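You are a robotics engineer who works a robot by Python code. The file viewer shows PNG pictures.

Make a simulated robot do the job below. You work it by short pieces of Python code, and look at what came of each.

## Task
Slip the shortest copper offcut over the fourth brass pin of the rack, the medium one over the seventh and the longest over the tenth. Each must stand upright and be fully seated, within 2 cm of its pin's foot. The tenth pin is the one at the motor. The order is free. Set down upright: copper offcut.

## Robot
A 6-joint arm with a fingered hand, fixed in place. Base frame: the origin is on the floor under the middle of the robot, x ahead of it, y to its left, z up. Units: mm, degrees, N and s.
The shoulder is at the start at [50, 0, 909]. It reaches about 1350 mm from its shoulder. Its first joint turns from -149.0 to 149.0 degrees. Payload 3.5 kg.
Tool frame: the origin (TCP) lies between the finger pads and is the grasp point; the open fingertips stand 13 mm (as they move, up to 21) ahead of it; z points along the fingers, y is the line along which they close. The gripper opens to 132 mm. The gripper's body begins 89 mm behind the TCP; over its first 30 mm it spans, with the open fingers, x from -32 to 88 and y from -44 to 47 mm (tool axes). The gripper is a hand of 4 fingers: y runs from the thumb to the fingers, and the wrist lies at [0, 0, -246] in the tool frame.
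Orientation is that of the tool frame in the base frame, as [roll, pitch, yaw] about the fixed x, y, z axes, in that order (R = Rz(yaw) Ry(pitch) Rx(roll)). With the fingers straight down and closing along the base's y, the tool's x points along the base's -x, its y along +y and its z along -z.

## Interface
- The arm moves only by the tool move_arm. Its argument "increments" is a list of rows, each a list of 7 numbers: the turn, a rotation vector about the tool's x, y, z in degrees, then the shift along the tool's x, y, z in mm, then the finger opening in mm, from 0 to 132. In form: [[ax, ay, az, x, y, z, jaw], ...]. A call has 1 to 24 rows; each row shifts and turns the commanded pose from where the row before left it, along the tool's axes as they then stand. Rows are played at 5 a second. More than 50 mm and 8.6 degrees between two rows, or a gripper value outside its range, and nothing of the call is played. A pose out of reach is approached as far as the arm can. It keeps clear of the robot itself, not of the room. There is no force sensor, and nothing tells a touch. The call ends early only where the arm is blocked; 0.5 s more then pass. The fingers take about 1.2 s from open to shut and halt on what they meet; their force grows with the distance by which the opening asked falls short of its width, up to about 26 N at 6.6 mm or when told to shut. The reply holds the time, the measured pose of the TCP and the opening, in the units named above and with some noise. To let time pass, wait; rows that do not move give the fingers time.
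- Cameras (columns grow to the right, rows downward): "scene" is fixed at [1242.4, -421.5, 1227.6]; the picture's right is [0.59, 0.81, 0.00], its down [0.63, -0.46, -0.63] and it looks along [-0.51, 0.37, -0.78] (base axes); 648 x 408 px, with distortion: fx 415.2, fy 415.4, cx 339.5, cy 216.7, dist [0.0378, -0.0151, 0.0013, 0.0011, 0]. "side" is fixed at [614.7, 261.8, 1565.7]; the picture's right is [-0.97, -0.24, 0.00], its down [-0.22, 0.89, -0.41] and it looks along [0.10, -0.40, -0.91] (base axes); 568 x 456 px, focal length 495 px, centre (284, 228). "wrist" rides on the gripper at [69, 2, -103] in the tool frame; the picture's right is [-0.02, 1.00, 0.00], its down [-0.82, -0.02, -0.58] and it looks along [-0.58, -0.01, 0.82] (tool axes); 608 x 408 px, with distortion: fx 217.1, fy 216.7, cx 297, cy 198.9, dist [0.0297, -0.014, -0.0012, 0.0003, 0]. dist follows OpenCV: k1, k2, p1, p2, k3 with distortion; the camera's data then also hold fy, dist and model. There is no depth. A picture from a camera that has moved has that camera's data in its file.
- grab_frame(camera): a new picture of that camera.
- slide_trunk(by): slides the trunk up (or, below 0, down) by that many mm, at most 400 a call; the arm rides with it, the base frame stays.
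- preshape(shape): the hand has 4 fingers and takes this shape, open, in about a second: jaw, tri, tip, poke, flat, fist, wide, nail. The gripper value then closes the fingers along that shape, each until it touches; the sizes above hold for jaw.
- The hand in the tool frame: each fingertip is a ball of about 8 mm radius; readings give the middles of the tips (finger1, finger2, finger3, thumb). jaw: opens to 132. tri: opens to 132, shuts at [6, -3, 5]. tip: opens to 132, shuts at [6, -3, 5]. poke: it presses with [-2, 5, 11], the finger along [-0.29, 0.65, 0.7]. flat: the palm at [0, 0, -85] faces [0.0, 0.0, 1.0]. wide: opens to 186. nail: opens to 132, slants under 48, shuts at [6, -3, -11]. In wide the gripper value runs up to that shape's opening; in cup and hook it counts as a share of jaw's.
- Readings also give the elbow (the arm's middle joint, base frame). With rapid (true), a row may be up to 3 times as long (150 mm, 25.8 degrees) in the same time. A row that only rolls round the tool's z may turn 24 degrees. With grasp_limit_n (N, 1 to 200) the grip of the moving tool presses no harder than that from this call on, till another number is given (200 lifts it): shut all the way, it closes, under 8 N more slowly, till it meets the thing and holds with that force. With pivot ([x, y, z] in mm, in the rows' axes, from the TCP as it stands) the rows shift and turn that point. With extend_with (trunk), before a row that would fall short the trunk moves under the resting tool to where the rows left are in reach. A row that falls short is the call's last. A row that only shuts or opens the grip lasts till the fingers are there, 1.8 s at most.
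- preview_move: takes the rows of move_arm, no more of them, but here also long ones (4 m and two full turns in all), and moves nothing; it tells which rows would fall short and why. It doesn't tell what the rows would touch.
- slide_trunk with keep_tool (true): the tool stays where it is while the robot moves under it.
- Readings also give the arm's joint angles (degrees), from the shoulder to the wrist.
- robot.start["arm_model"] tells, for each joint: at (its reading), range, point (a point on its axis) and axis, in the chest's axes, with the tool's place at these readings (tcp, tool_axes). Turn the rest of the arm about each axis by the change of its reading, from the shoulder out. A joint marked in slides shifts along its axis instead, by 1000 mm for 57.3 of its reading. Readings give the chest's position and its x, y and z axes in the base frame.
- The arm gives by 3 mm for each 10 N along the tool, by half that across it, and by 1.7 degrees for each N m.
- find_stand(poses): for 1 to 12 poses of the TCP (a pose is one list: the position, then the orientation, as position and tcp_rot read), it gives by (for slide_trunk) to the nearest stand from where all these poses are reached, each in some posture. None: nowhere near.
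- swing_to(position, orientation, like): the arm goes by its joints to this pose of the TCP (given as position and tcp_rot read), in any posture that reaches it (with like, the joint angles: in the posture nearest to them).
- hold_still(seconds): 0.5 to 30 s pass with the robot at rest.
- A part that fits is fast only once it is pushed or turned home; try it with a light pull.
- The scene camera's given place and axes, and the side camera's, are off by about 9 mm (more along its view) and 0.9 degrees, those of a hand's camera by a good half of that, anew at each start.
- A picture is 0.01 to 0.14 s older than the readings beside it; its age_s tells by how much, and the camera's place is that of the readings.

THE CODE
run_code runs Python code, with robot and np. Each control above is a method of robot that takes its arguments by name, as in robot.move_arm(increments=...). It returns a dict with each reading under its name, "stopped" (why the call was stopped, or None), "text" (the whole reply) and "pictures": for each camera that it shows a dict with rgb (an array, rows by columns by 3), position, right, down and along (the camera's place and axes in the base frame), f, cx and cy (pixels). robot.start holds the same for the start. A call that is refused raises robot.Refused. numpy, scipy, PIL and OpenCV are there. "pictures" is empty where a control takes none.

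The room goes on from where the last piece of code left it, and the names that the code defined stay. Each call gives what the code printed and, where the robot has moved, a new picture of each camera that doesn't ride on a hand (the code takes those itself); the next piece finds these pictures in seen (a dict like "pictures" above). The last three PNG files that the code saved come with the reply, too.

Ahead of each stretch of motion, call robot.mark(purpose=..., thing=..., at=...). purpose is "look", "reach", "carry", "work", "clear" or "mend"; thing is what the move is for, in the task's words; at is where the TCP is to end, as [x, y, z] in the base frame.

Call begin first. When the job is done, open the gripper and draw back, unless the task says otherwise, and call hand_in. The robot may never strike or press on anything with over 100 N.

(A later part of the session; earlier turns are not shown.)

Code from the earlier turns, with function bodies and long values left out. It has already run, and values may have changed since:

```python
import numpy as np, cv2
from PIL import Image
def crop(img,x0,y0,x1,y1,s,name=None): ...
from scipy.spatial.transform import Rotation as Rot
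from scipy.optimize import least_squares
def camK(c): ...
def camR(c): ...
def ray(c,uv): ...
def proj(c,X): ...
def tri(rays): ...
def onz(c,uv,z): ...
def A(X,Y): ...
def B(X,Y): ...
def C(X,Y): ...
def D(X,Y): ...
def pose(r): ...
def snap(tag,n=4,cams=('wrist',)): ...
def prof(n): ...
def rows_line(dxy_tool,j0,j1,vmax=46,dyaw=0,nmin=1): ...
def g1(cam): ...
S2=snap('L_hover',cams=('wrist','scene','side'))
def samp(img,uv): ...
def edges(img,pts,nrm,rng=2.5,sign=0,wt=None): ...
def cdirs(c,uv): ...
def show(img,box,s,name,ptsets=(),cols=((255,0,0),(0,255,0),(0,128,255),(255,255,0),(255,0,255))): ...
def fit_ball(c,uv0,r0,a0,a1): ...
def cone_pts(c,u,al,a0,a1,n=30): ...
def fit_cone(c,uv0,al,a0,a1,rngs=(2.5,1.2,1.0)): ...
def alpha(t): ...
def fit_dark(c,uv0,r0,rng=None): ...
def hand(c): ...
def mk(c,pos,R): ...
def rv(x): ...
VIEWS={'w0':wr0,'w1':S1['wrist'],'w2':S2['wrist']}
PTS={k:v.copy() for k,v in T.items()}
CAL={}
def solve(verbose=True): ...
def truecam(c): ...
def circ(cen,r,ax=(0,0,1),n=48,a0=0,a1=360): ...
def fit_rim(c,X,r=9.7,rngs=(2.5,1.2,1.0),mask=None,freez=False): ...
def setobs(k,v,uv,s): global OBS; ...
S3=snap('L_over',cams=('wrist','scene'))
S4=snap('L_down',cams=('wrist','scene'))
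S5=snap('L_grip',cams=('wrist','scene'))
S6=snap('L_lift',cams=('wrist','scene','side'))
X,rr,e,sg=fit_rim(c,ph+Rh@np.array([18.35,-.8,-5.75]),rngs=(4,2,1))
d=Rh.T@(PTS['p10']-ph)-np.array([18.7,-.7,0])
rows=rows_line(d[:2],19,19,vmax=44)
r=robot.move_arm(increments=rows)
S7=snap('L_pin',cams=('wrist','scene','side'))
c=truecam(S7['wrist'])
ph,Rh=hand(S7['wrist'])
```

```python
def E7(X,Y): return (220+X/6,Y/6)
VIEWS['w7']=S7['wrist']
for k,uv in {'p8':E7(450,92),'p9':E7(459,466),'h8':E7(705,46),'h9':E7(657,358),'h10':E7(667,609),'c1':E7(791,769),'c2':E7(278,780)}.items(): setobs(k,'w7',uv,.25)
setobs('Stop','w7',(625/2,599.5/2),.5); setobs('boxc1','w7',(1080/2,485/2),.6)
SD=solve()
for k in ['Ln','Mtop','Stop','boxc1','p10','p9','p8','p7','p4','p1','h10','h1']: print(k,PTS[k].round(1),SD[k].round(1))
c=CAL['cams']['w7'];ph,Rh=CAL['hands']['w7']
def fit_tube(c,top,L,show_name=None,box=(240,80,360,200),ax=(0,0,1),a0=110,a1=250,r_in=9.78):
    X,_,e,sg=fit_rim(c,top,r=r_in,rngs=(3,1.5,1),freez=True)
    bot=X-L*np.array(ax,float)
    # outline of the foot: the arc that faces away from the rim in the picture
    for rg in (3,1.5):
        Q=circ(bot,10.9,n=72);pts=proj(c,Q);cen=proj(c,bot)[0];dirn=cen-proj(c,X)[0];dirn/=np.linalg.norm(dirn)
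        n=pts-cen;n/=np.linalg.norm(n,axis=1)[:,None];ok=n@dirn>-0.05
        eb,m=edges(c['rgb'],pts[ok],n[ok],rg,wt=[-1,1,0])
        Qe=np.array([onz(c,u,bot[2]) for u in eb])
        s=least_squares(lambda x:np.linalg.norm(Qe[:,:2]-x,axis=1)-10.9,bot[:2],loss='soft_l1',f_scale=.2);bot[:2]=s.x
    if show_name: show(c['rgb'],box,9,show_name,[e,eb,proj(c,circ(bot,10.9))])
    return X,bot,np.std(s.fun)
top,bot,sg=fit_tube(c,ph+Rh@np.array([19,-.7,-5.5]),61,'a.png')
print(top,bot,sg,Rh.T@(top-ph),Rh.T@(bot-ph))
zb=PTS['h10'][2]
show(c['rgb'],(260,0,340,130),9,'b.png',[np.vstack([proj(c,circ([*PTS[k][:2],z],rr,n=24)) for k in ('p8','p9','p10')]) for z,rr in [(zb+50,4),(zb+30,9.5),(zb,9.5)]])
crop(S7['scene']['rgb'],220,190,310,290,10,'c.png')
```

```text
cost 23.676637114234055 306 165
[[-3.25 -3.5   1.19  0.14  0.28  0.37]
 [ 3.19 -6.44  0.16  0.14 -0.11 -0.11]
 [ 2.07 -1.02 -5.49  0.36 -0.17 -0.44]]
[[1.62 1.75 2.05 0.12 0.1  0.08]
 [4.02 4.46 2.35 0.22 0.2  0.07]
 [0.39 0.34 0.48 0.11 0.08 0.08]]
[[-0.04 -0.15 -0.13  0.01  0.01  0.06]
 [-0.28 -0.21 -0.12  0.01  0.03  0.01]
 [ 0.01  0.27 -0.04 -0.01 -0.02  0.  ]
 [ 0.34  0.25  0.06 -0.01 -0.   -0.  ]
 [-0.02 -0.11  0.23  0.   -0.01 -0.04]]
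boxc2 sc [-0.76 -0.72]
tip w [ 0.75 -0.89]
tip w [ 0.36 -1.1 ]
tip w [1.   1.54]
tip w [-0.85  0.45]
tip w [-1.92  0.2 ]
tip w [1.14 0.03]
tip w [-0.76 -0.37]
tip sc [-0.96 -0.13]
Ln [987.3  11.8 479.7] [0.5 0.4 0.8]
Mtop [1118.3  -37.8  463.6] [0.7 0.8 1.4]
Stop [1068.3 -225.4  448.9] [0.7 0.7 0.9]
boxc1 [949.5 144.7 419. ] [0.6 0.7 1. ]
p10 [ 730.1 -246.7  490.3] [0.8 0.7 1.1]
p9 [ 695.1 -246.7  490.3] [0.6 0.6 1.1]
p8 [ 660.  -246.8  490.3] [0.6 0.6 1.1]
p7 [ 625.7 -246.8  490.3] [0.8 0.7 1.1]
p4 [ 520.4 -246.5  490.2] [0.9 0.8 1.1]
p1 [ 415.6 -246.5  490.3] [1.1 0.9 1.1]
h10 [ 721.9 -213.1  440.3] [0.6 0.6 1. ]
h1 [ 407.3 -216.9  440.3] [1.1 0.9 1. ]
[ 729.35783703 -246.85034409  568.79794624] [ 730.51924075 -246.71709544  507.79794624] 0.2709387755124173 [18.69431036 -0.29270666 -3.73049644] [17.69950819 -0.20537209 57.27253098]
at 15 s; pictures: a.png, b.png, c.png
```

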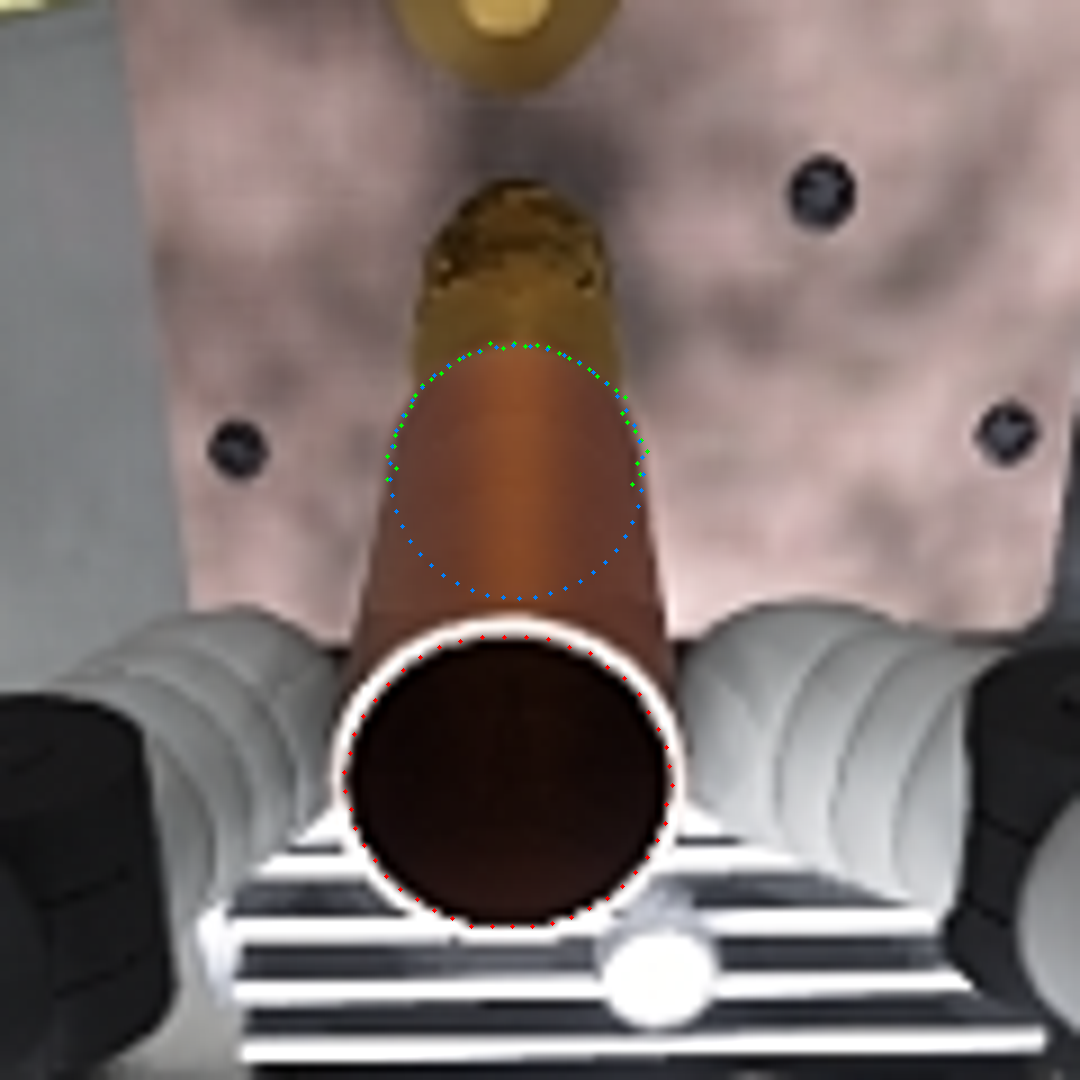

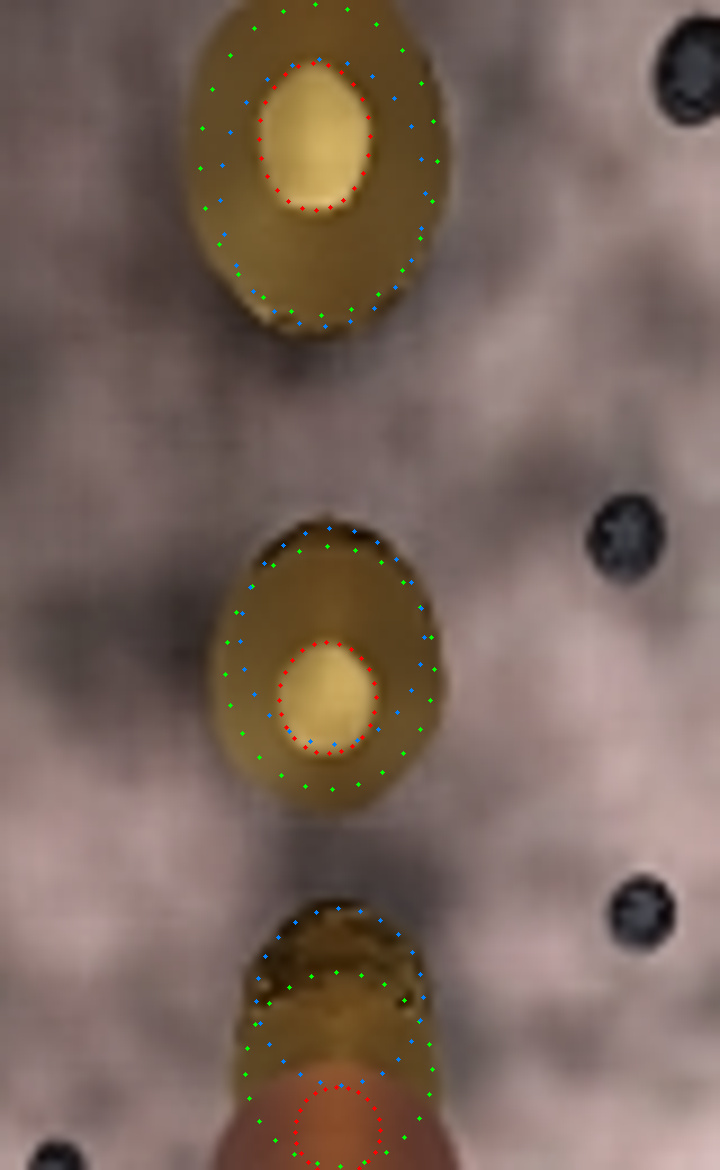

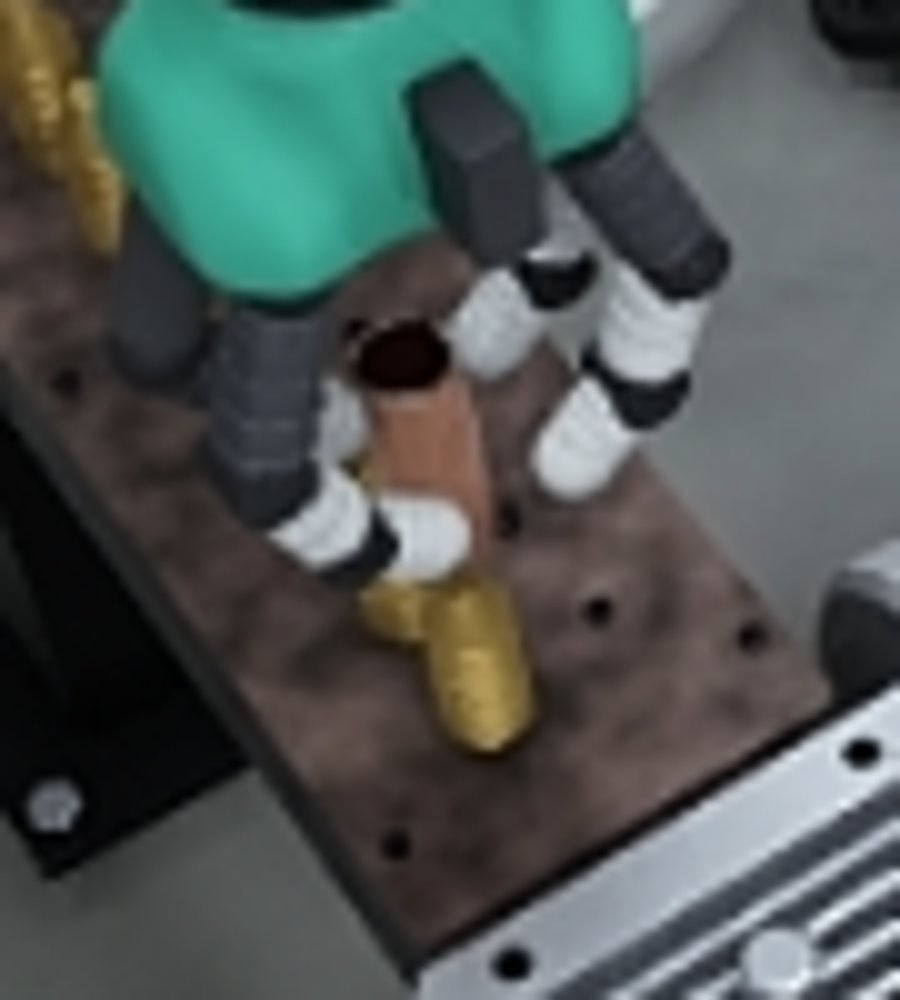

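```python
def enh(img,box,s,name,g=0.6):
    a=np.array(crop(img,*box,s)).astype(float)/255
    Image.fromarray((np.clip(a,0,1)**g*255).astype(np.uint8)).save(name)
enh(S7['wrist']['rgb'],(270,50,325,135),14,'a.png')
scm=np.mean([S[ 'scene']['rgb'].astype(float) for S in (S2,S3,S4,S5,S6)],0).astype(np.uint8)
sdm=np.mean([S[ 'side']['rgb'].astype(float) for S in (S2,S6)],0).astype(np.uint8)
crop(scm,235,215,290,275,18,'b.png')
crop(sdm,275,205,345,245,16,'c.png')
c=CAL['cams']['w7']
# profile across pin 9 and across the rim
img=S7['wrist']['rgb']
print(img[74,281:312].astype(int).T)
print(img[165,274:318].astype(int).T)
```

```text
[[ 62  63  86 107 104 104 105 105 104 103 120 145 156 167 179 194 199 200
  193 153  95  88  90  90  89  89  87  86 124 159 158]
 [ 49  48  67  85  81  81  80  80  79  78  93 118 127 137 149 163 167 168
  163 125  69  63  66  67  66  66  65  63 101 135 134]
 [ 45  38  45  52  43  42  42  40  38  35  45  63  67  72  80  91  94  98
   98  70  24  25  31  32  32  33  33  37  85 128 130]]
[[109  98 135 236 113  13  15  17  16  16  16  16  15  17  18  19  19  21
   22  23  22  22  22  23  23  25  25  23  22  20  19  19  19  18  18  18
   19  19  16  13 142 248 155 154]
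 [110  96 128 226 102   3   6   7   7   7   6   7   6   7   7   8   8   9
    9  10   8   8   9  10  10  11  11  10   9   8   8   8   9   8   8   8
    8   8   6   1 128 238 147 152]
 [112  98 127 224 100   2   5   6   6   5   5   5   4   5   4   6   5   6
    7   7   5   5   5   6   6   7   7   6   7   6   6   6   7   7   7   7
    8   7   4   0 125 236 147 154]]
at 15 s; pictures: a.png, b.png, c.png
```

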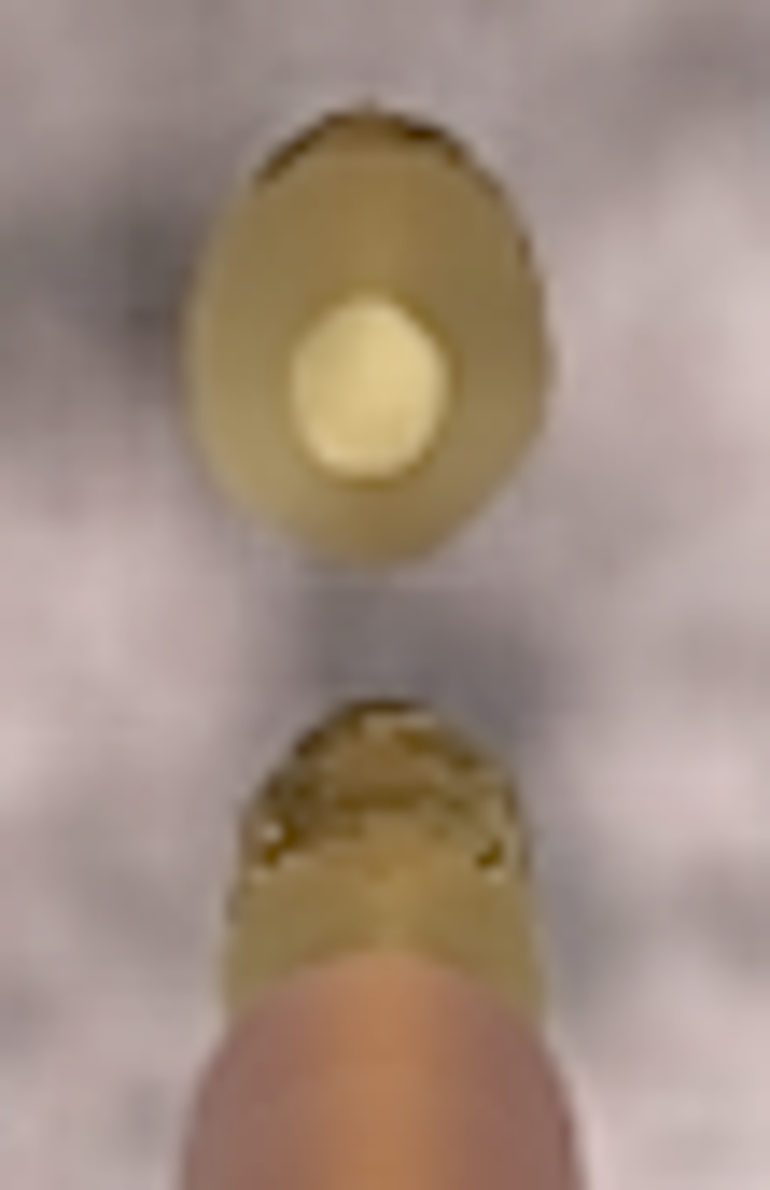

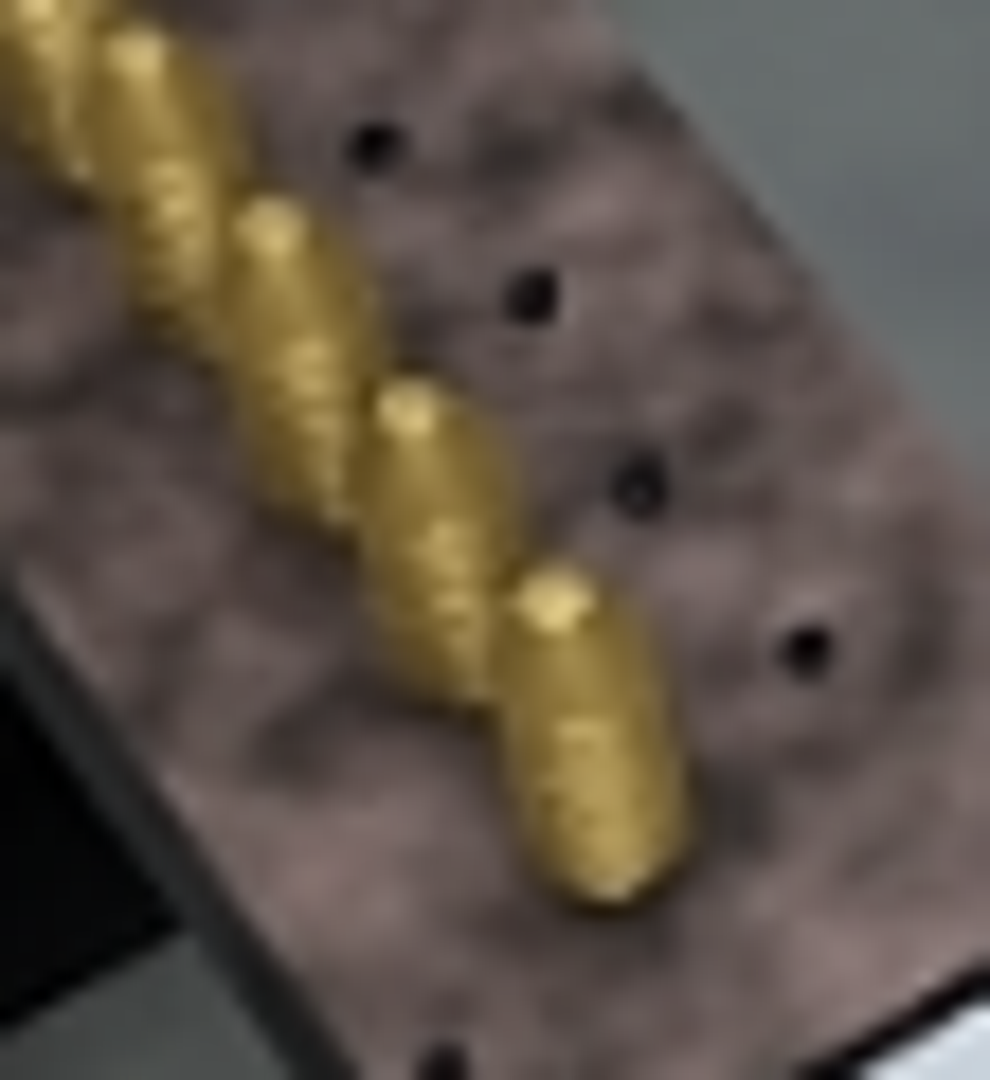

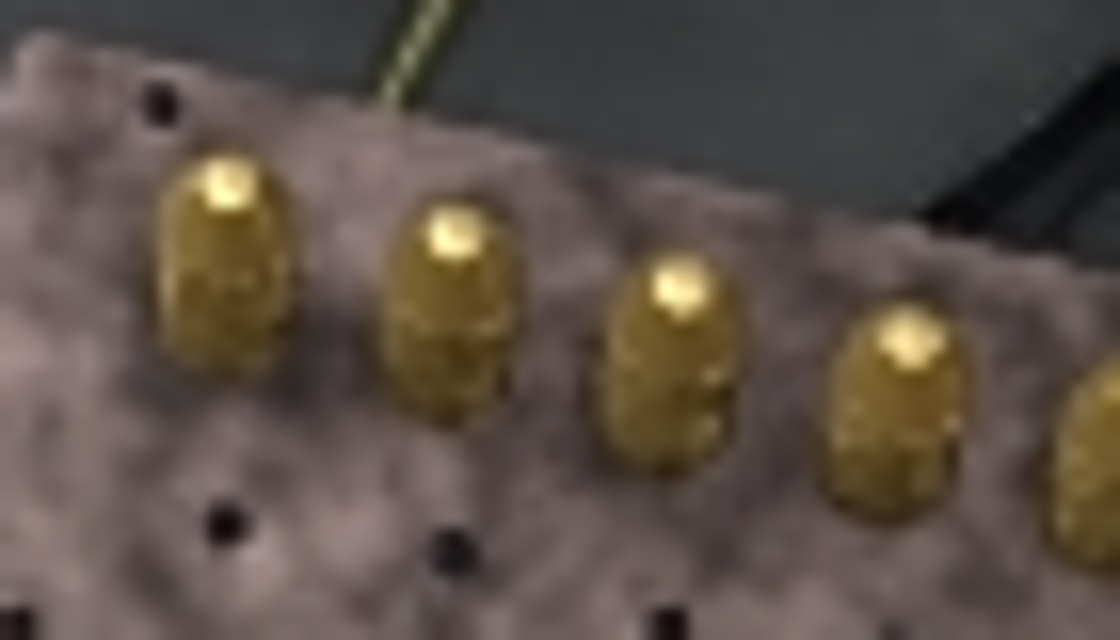

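```python
r=robot.slide_trunk(by=-45);print(r['text'])
S8=snap('L_half',cams=('wrist','scene'));S8['r']=r
c=truecam(S8['wrist']);ph,Rh=hand(S8['wrist']);print(ph)
top,bot,sg=fit_tube(c,ph+Rh@np.array([18.7,-.3,-3.7]),61,'a.png',box=(240,70,360,210))
print(top,bot,sg,Rh.T@(top-ph),Rh.T@(bot-ph))
crop(S8['scene']['rgb'],220,190,310,290,10,'c.png')
```

```text
time: 16.3
position: [747.7, -247.1, 521.1]
tcp_rot: [180.0, 0.1, 179.9]
grip_width: 18.1
shape: tip
fingertips: [[17.7, 18.0, 4.6], [-18.2, 15.6, 5.2], [-18.1, -15.7, 5.8], [18.4, -17.1, 5.5]]
joint angles: [19.5, 0.0, 5.1, 9.8, 0.0, -89.9, -109.5]
elbow: [654.3, -213.3, 766.7]
trunk travel left (down, up): [-433.0, 537.0]
chest position: [0.6, -0.0, 766.7]
chest axes: [[1.0, 0.0, 0.0], [0.0, 1.0, 0.0], [0.0, 0.0, 1.0]]
[ 748.97373668 -246.98920268  520.90986431]
[ 730.40157964 -247.27979819  524.44037419] [ 730.78041018 -247.11567754  463.44037419] 0.31532774258608415 [18.56711021 -0.28434601 -3.55746092] [18.27612245 -0.16299484 57.44312144]
at 16 s; pictures: scene, side, a.png, c.png
```

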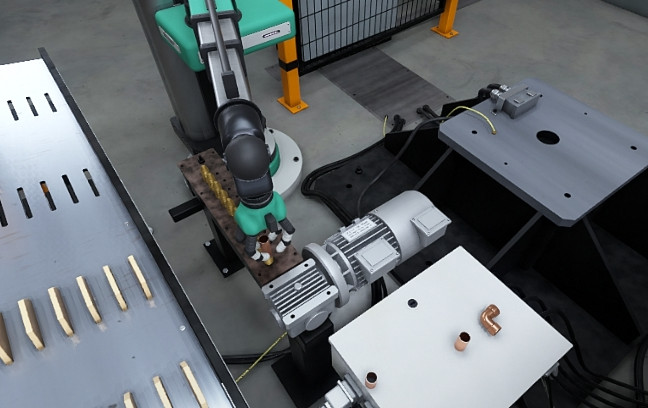

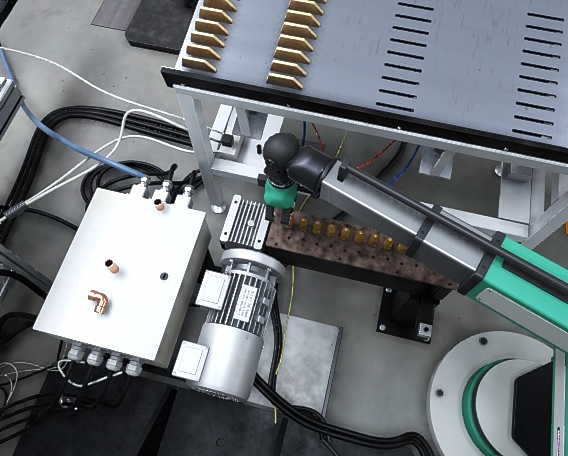

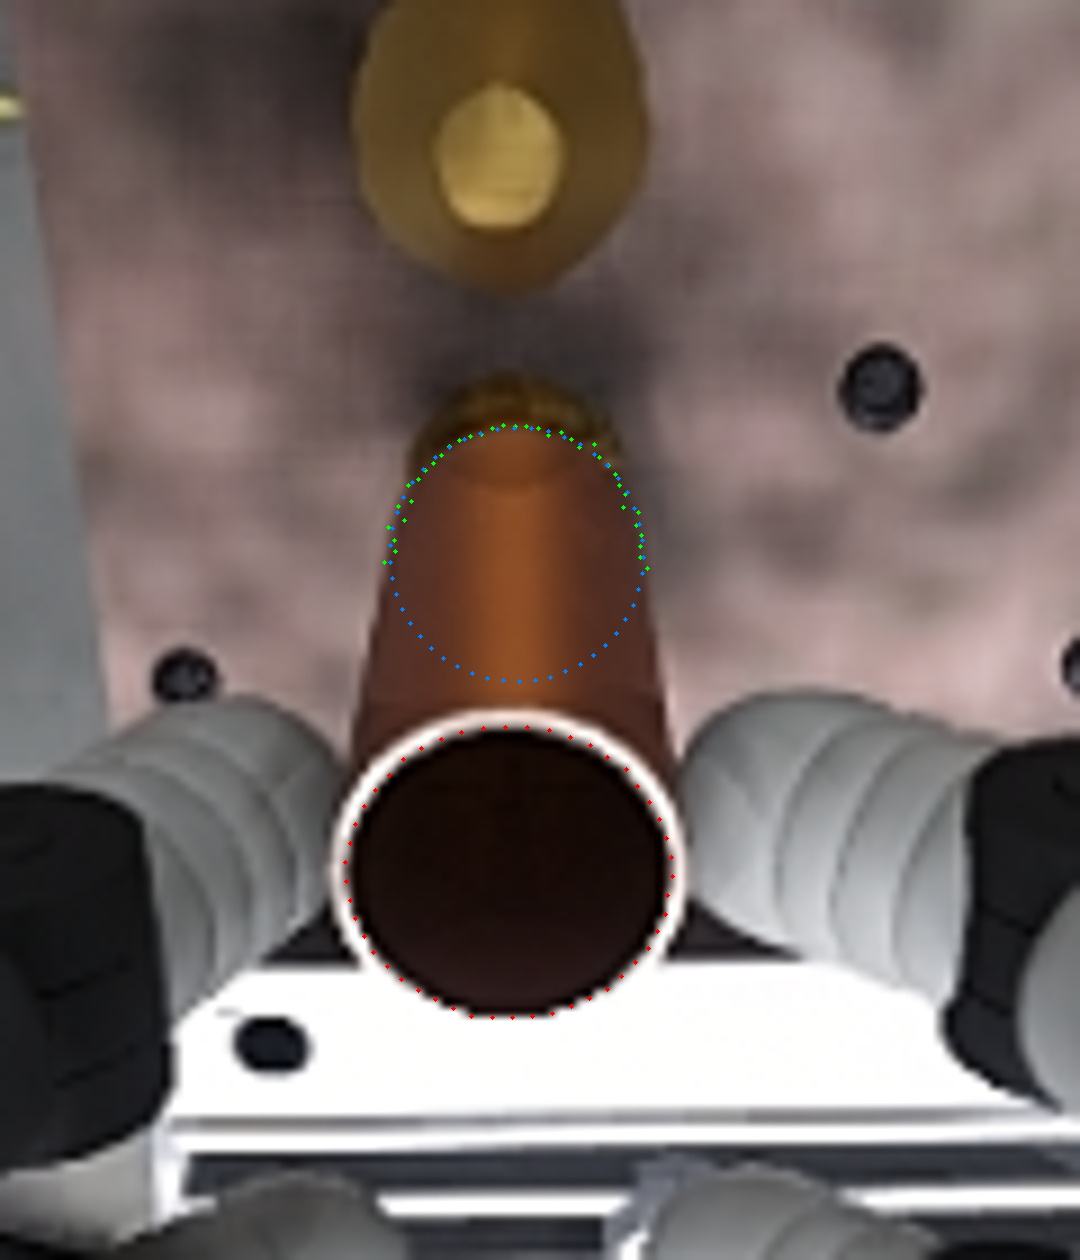

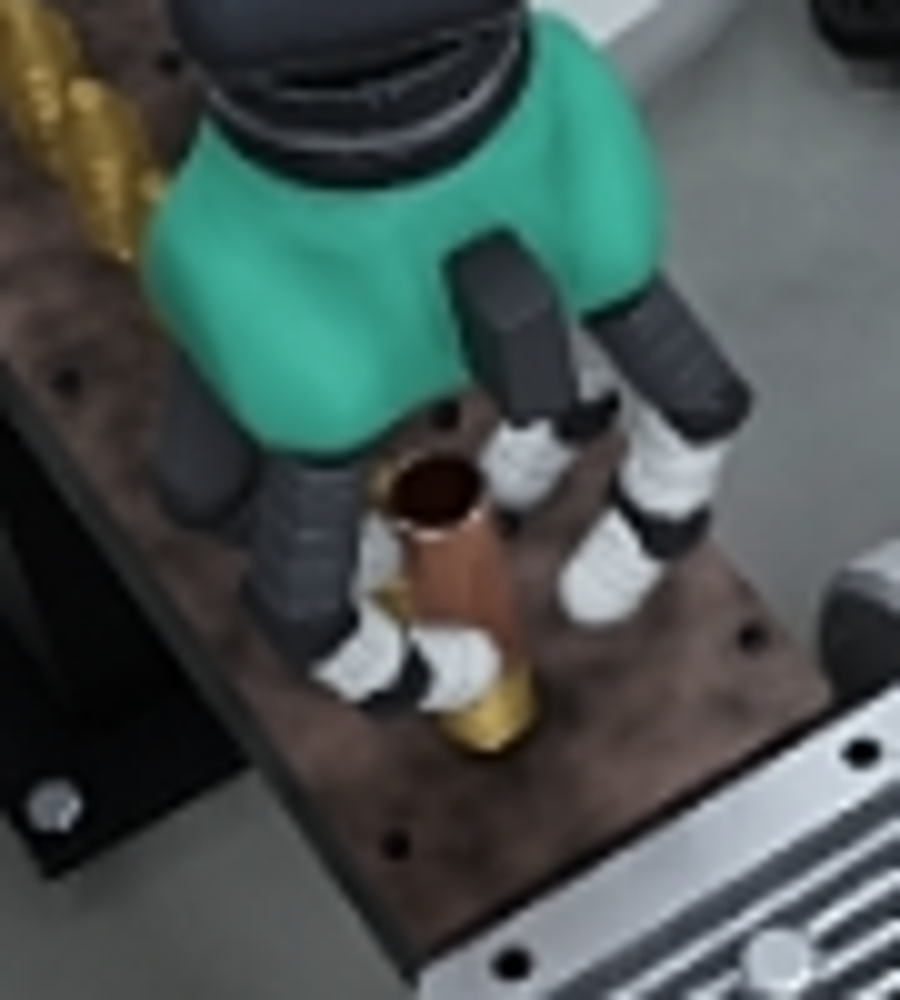

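```python
r=robot.slide_trunk(by=-23.5);print(r['text'])
S9=snap('L_seat',cams=('wrist','scene'));S9['r']=r
c=truecam(S9['wrist']);ph,Rh=hand(S9['wrist']);print(ph)
top,bot,sg=fit_tube(c,ph+Rh@np.array([18.7,-.3,-3.7]),60.5,'a.png',box=(240,70,360,210))
print(top,bot,sg,Rh.T@(top-ph),Rh.T@(bot-ph))
crop(S9['scene']['rgb'],220,190,310,290,10,'c.png')
crop(c['rgb'],150,0,450,260,4,'b.png')
```

```text
time: 17.1
position: [748.3, -247.2, 498.3]
tcp_rot: [180.0, 0.1, 179.9]
grip_width: 18.1
shape: tip
fingertips: [[17.7, 18.0, 4.6], [-18.2, 15.6, 5.2], [-18.1, -15.7, 5.8], [18.4, -17.1, 5.5]]
joint angles: [19.5, 0.0, 5.1, 9.8, 0.0, -89.9, -109.5]
elbow: [654.6, -217.2, 745.1]
trunk travel left (down, up): [-410.0, 560.0]
chest position: [-0.7, 0.6, 743.7]
chest axes: [[1.0, 0.0, 0.0], [0.0, 1.0, 0.0], [0.0, 0.0, 1.0]]
[ 749.20631328 -248.05963298  497.03643084]
[ 730.18263065 -248.36067418  501.77156165] [ 732.3301651  -247.92375171  441.27156165] 0.41886350874997397 [19.01432991 -0.33990421 -4.76993857] [16.97773667  0.05926116 55.73415849]
at 17 s; pictures: scene, side, a.png, c.png, b.png
```

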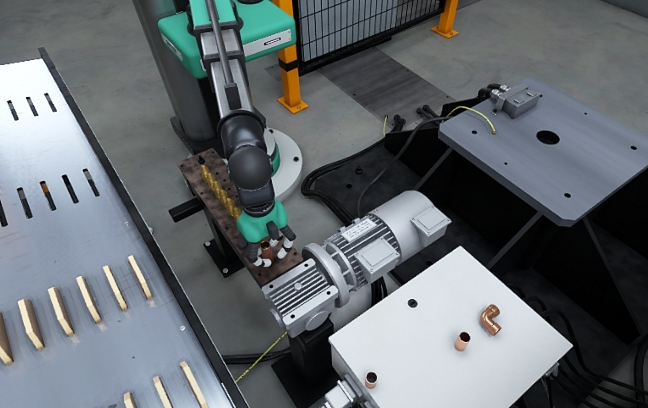

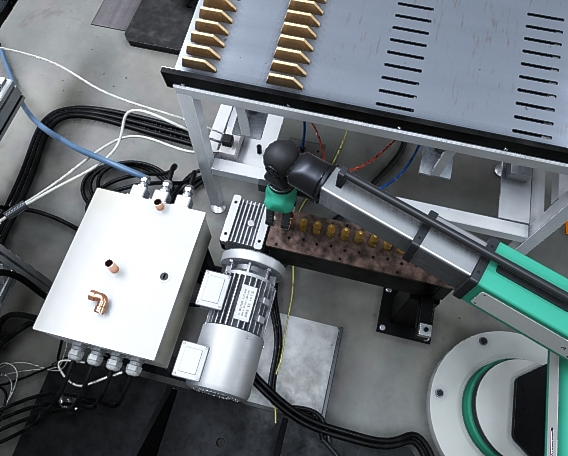

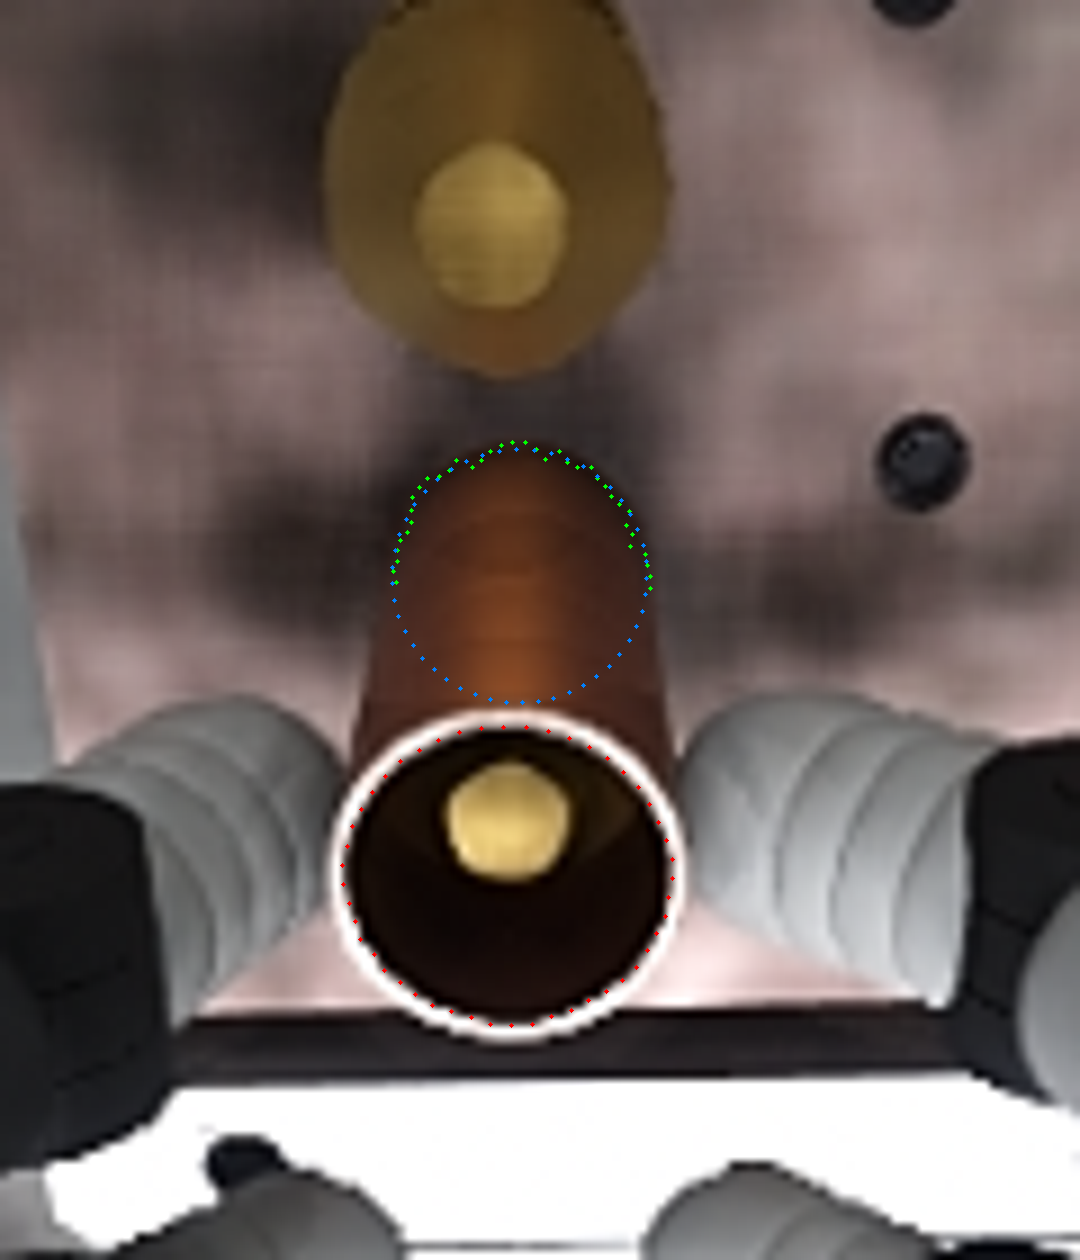

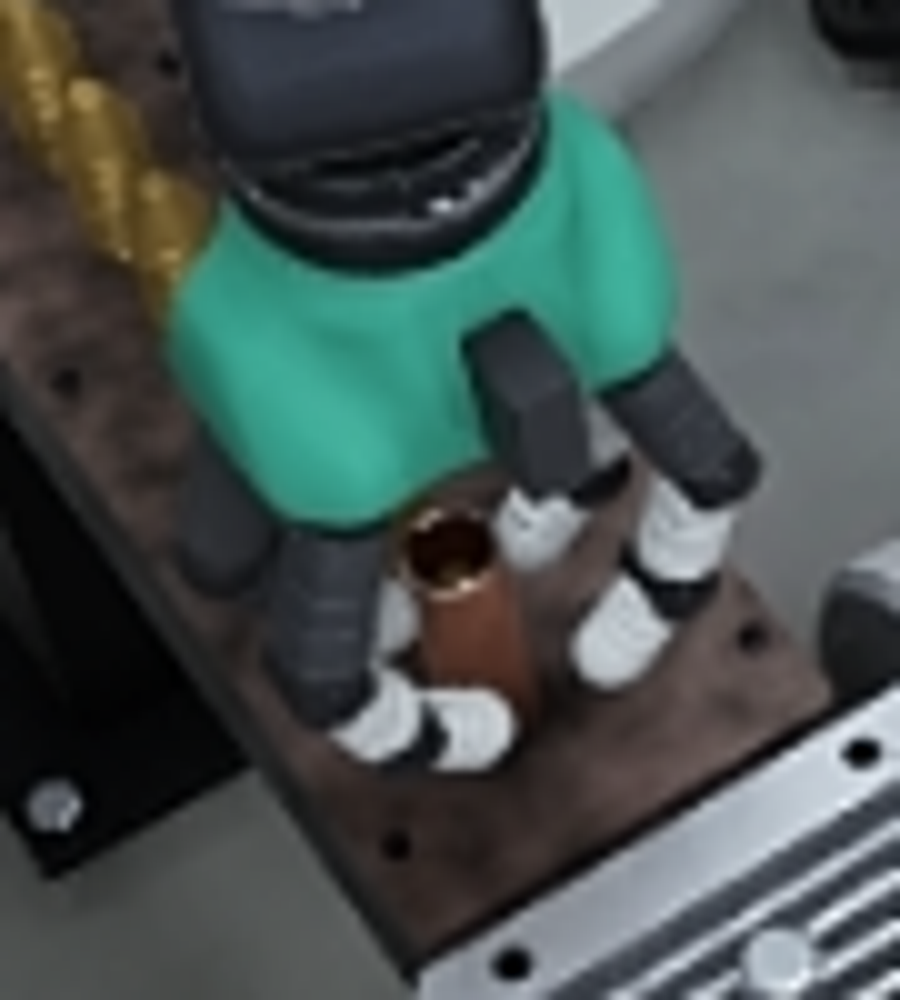

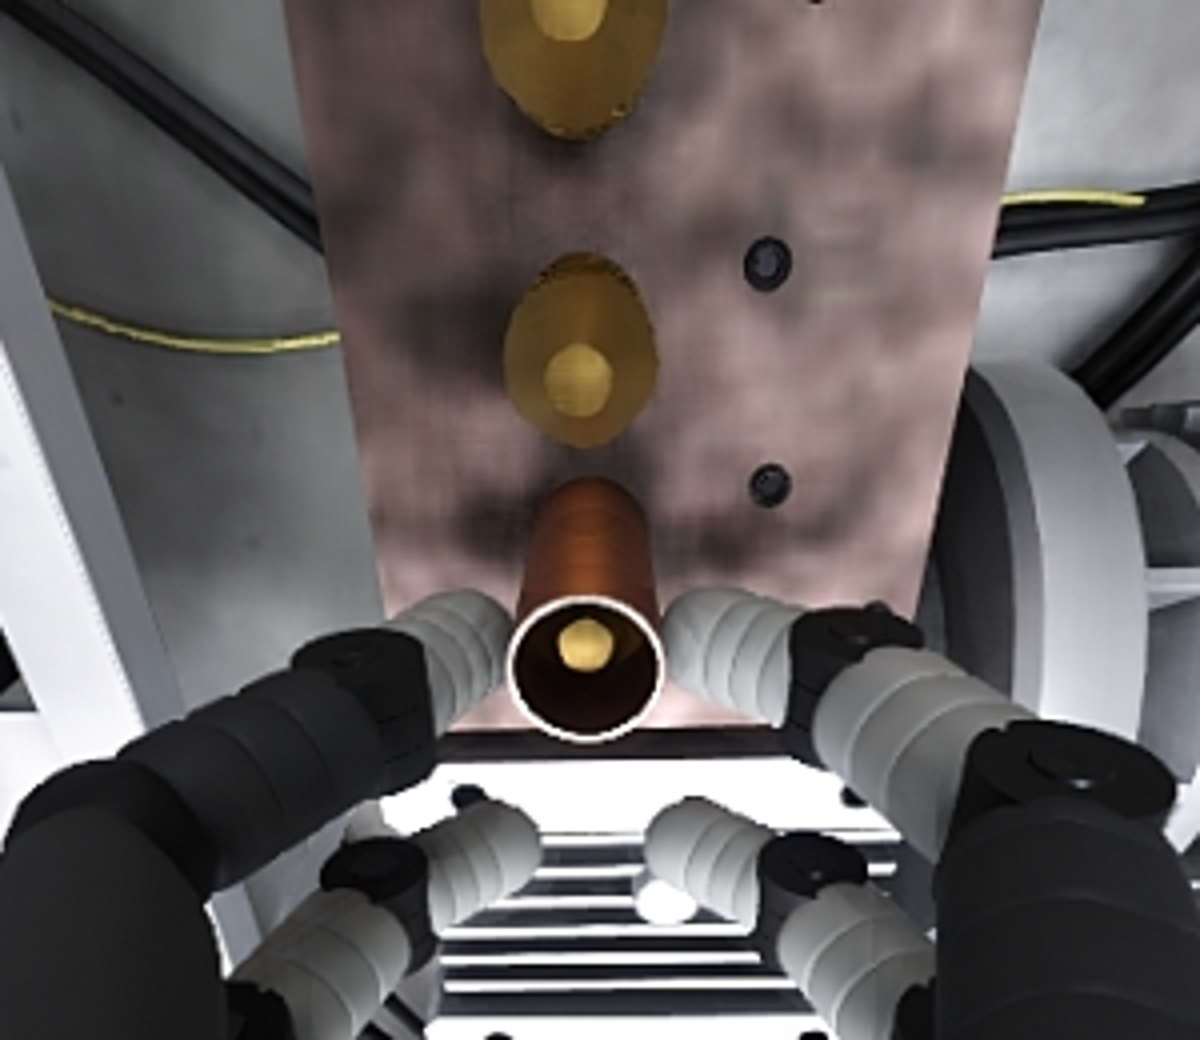

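```python
robot.mark(purpose='clear',thing='longest copper offcut',at=[749,-247,525])
r=robot.move_arm(increments=[[0,0,0,0,0,0,44]]);print(r['text'])
S10=snap('L_rel',cams=('wrist',));S10['r']=r
r=robot.slide_trunk(by=28);print(r['text'])
S11=snap('L_up',cams=('wrist','scene'));S11['r']=r
for S in (S10,S11):
    c=truecam(S['wrist']);ph,Rh=hand(S['wrist']);print(ph)
    top,bot,sg=fit_tube(c,[730.3,-247.5,501],60.5,'a.png',box=(240,60,360,200));print(top,bot)
crop(S11['scene']['rgb'],220,190,310,290,10,'c.png')
```

```text
time: 18.3
position: [749.1, -248.5, 497.6]
tcp_rot: [180.0, 0.1, 179.9]
grip_width: 42.2
shape: tip
fingertips: [[17.9, 29.9, 5.7], [-18.5, 29.6, 6.1], [-18.0, -29.8, 5.7], [18.1, -30.0, 6.2]]
joint angles: [19.5, 0.0, 5.1, 9.8, 0.0, -89.9, -109.5]
elbow: [654.6, -217.2, 745.1]
joints allow a turn about the tool's z of: [280.0, -60.0]
trunk travel left (down, up): [-410.0, 560.0]
chest position: [-0.7, 0.6, 744.2]
chest axes: [[1.0, 0.0, 0.0], [0.0, 1.0, 0.0], [0.0, 0.0, 1.0]]
time: 19.2
position: [748.9, -247.5, 527.0]
tcp_rot: [180.0, 0.1, 179.9]
grip_width: 42.6
shape: tip
fingertips: [[17.9, 29.9, 5.7], [-17.6, 30.2, 4.7], [-18.1, -29.7, 5.4], [18.1, -30.0, 6.2]]
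joint angles: [19.5, 0.0, 5.1, 9.8, 0.0, -89.9, -109.5]
elbow: [655.3, -209.1, 772.3]
trunk travel left (down, up): [-438.0, 532.0]
chest position: [0.2, 1.0, 772.8]
chest axes: [[1.0, 0.0, 0.0], [0.0, 1.0, 0.0], [0.0, 0.0, 1.0]]
[ 749.64587099 -248.05853344  497.4303681 ]
[ 731.19042391 -248.66775916  499.93658324] [ 732.51765401 -248.49682904  439.43658324]
[ 748.86408555 -247.65169473  524.50506083]
[ 730.58016784 -248.15315877  498.17930032] [ 731.34687087 -247.96947648  437.67930032]
at 19 s; pictures: scene, side, a.png, c.png
```

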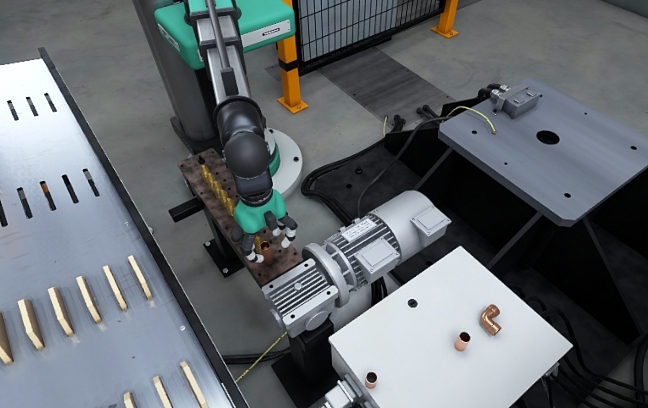

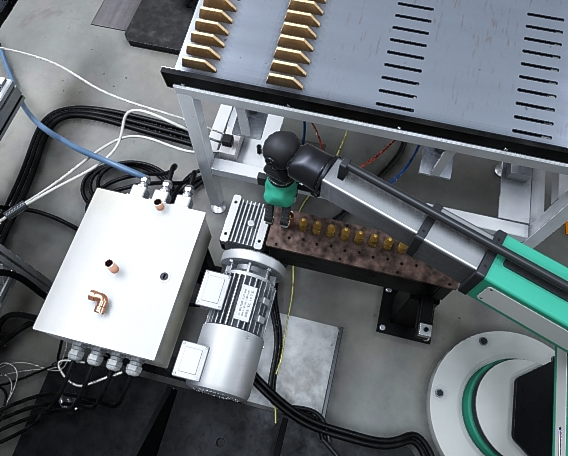

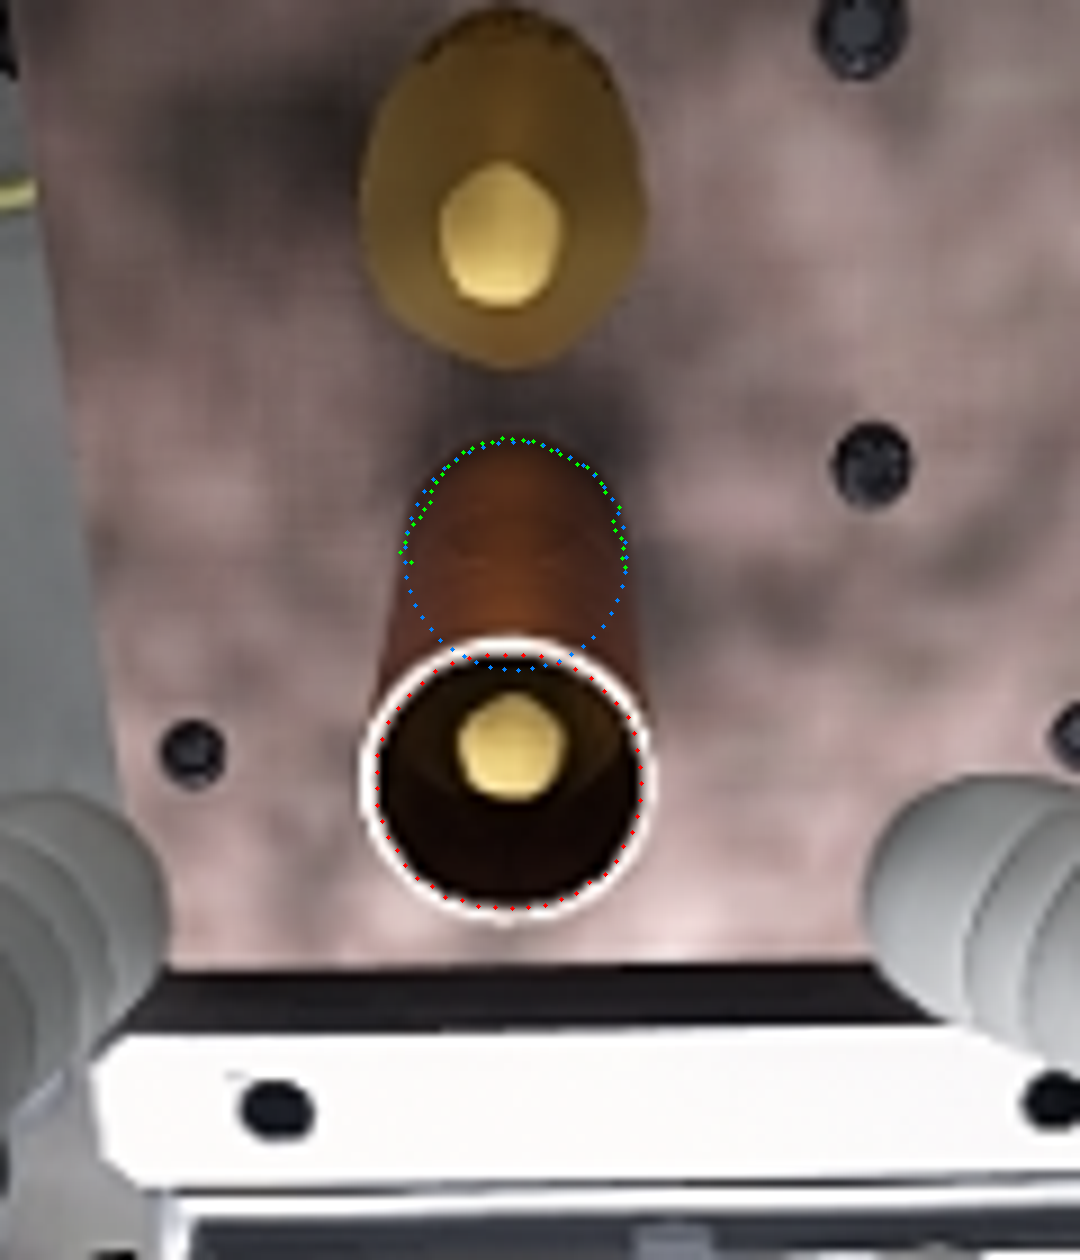

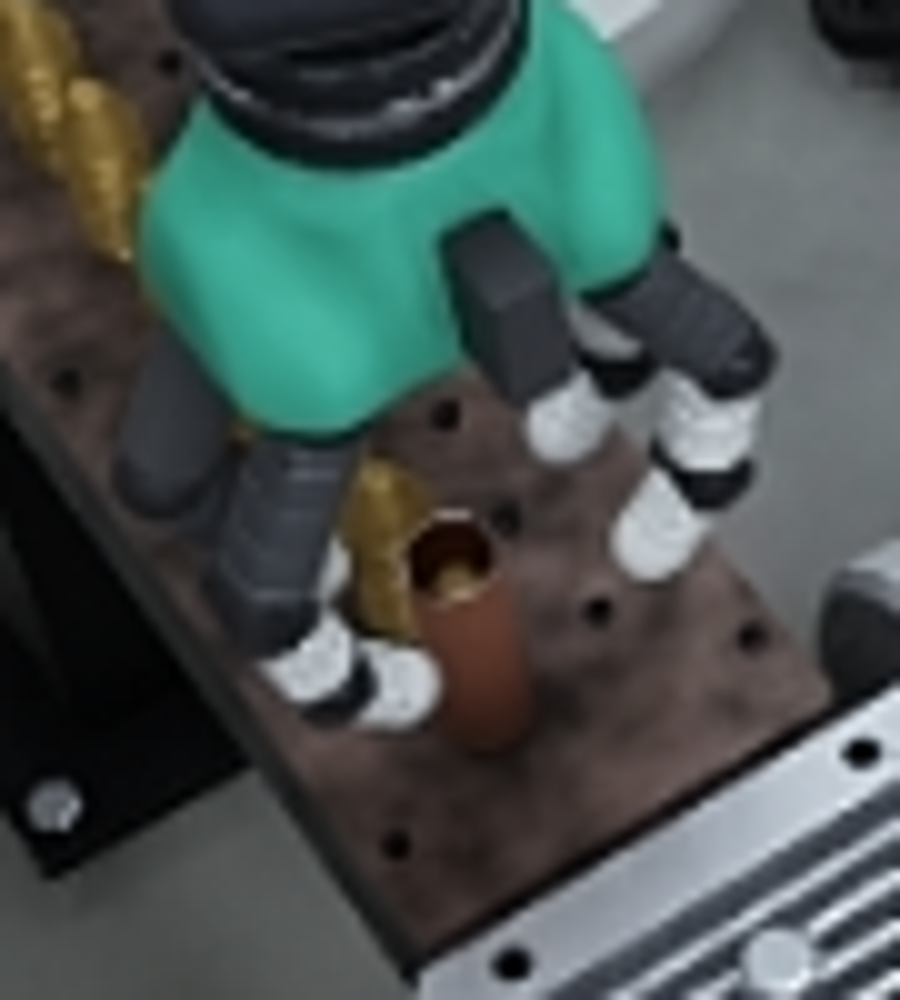

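```python
WR=np.array([0,0,-246.3])
RV=np.diag([-1.,1,-1])
def Rpitch(deg): return RV@rv([0,-deg,0])
def rows_path(p,Ra,Rb,pt_tool,target_xy,j0,j1,vmax=46,amax=6):
    """level move of the wrist, so that the tool point pt_tool ends over target_xy with orientation Rb"""
    w0=p+Ra@WR; w1=np.r_[np.array(target_xy)[:2]-(Rb@(np.array(pt_tool)-WR))[:2],w0[2]]
    dr=Rot.from_matrix(Ra.T@Rb).as_rotvec(); n=1
    while True:
        s=np.r_[0,prof(n)]
        Rs=[Ra@Rot.from_rotvec(dr*t).as_matrix() for t in s]; ps=[w0+(w1-w0)*t-Rq@WR for t,Rq in zip(s,Rs)]
        rows=[[*np.degrees(dr*(s[i+1]-s[i])),*(Rs[i].T@(ps[i+1]-ps[i])),j0+(j1-j0)*s[i+1]] for i in range(n)]
        a=np.array(rows)
        if np.linalg.norm(a[:,3:6],axis=1).max()<=vmax and np.linalg.norm(a[:,:3],axis=1).max()<=amax: break
        n+=1
    return [[float(v) for v in q] for q in rows],ps[-1]
PIN=np.array([18.0,0,5.3])
RP=Rpitch(15)
ph=np.array([749.0,-247.7,525.5])
rows,pe=rows_path(ph,RV,RP,PIN,PTS['Mtop'],44,44)
print(len(rows),pe,pe+RP@PIN);pv=robot.preview_move(increments=rows)['text'];print(pv)
if pv.startswith('every'):
    robot.mark(purpose='reach',thing='medium copper offcut',at=[float(pe[0]),float(pe[1]),466])
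    r=robot.move_arm(increments=rows);print(r['text'])
    S12=snap('M_over',cams=('wrist','scene'));S12['r']=r
    c=truecam(S12['wrist']);ph,Rh=hand(S12['wrist']);print(ph,Rot.from_matrix(RV.T@Rh).as_rotvec(degrees=True),ph+Rh@PIN)
    X,rr,e,sg=fit_rim(c,PTS['Mtop'],rngs=(4,2,1));print(X,rr,sg)
    show(c['rgb'],(210,50,390,220),7,'a.png',[e,proj(c,circ([X[0],X[1],419],11))])
    crop(c['rgb'],0,0,608,408,2,'c.png')
```

```text
12 [1134.26735398  -37.77078958  533.89246899] [1118.25243005  -37.77078958  524.11431929]
every row is in reach
fingertips at the last pose, as now bent (base frame): [[1119.0, -8.0, 525.0], [1153.0, -8.0, 535.0], [1153.0, -68.0, 535.0], [1118.0, -68.0, 525.0]]
time: 22.2
position: [1135.5, -38.8, 534.4]
tcp_rot: [-179.8, 15.2, 179.7]
grip_width: 42.7
shape: tip
fingertips: [[17.9, 29.9, 5.7], [-17.6, 30.2, 4.7], [-18.1, -29.7, 5.4], [18.1, -30.0, 6.2]]
joint angles: [2.1, 0.0, 13.4, 17.6, 0.4, -74.8, -91.9]
elbow: [969.0, -33.9, 768.8]
joints allow a turn about the tool's z of: [260.0, -80.0]
trunk travel left (down, up): [-438.0, 532.0]
chest position: [0.2, 1.0, 772.3]
chest axes: [[1.0, 0.0, 0.0], [0.0, 1.0, 0.0], [0.0, 0.0, 1.0]]
[1135.61391026  -38.72073027  533.57010266] [-1.00634723e-02 -1.52902473e+01  1.10152488e-01] [1119.64875836  -38.68654646  523.71095684]
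[1119.51418697  -38.3822775   463.58978642] 9.807960110756307 0.07992133775806262
at 22 s; pictures: scene, side, a.png, c.png
```

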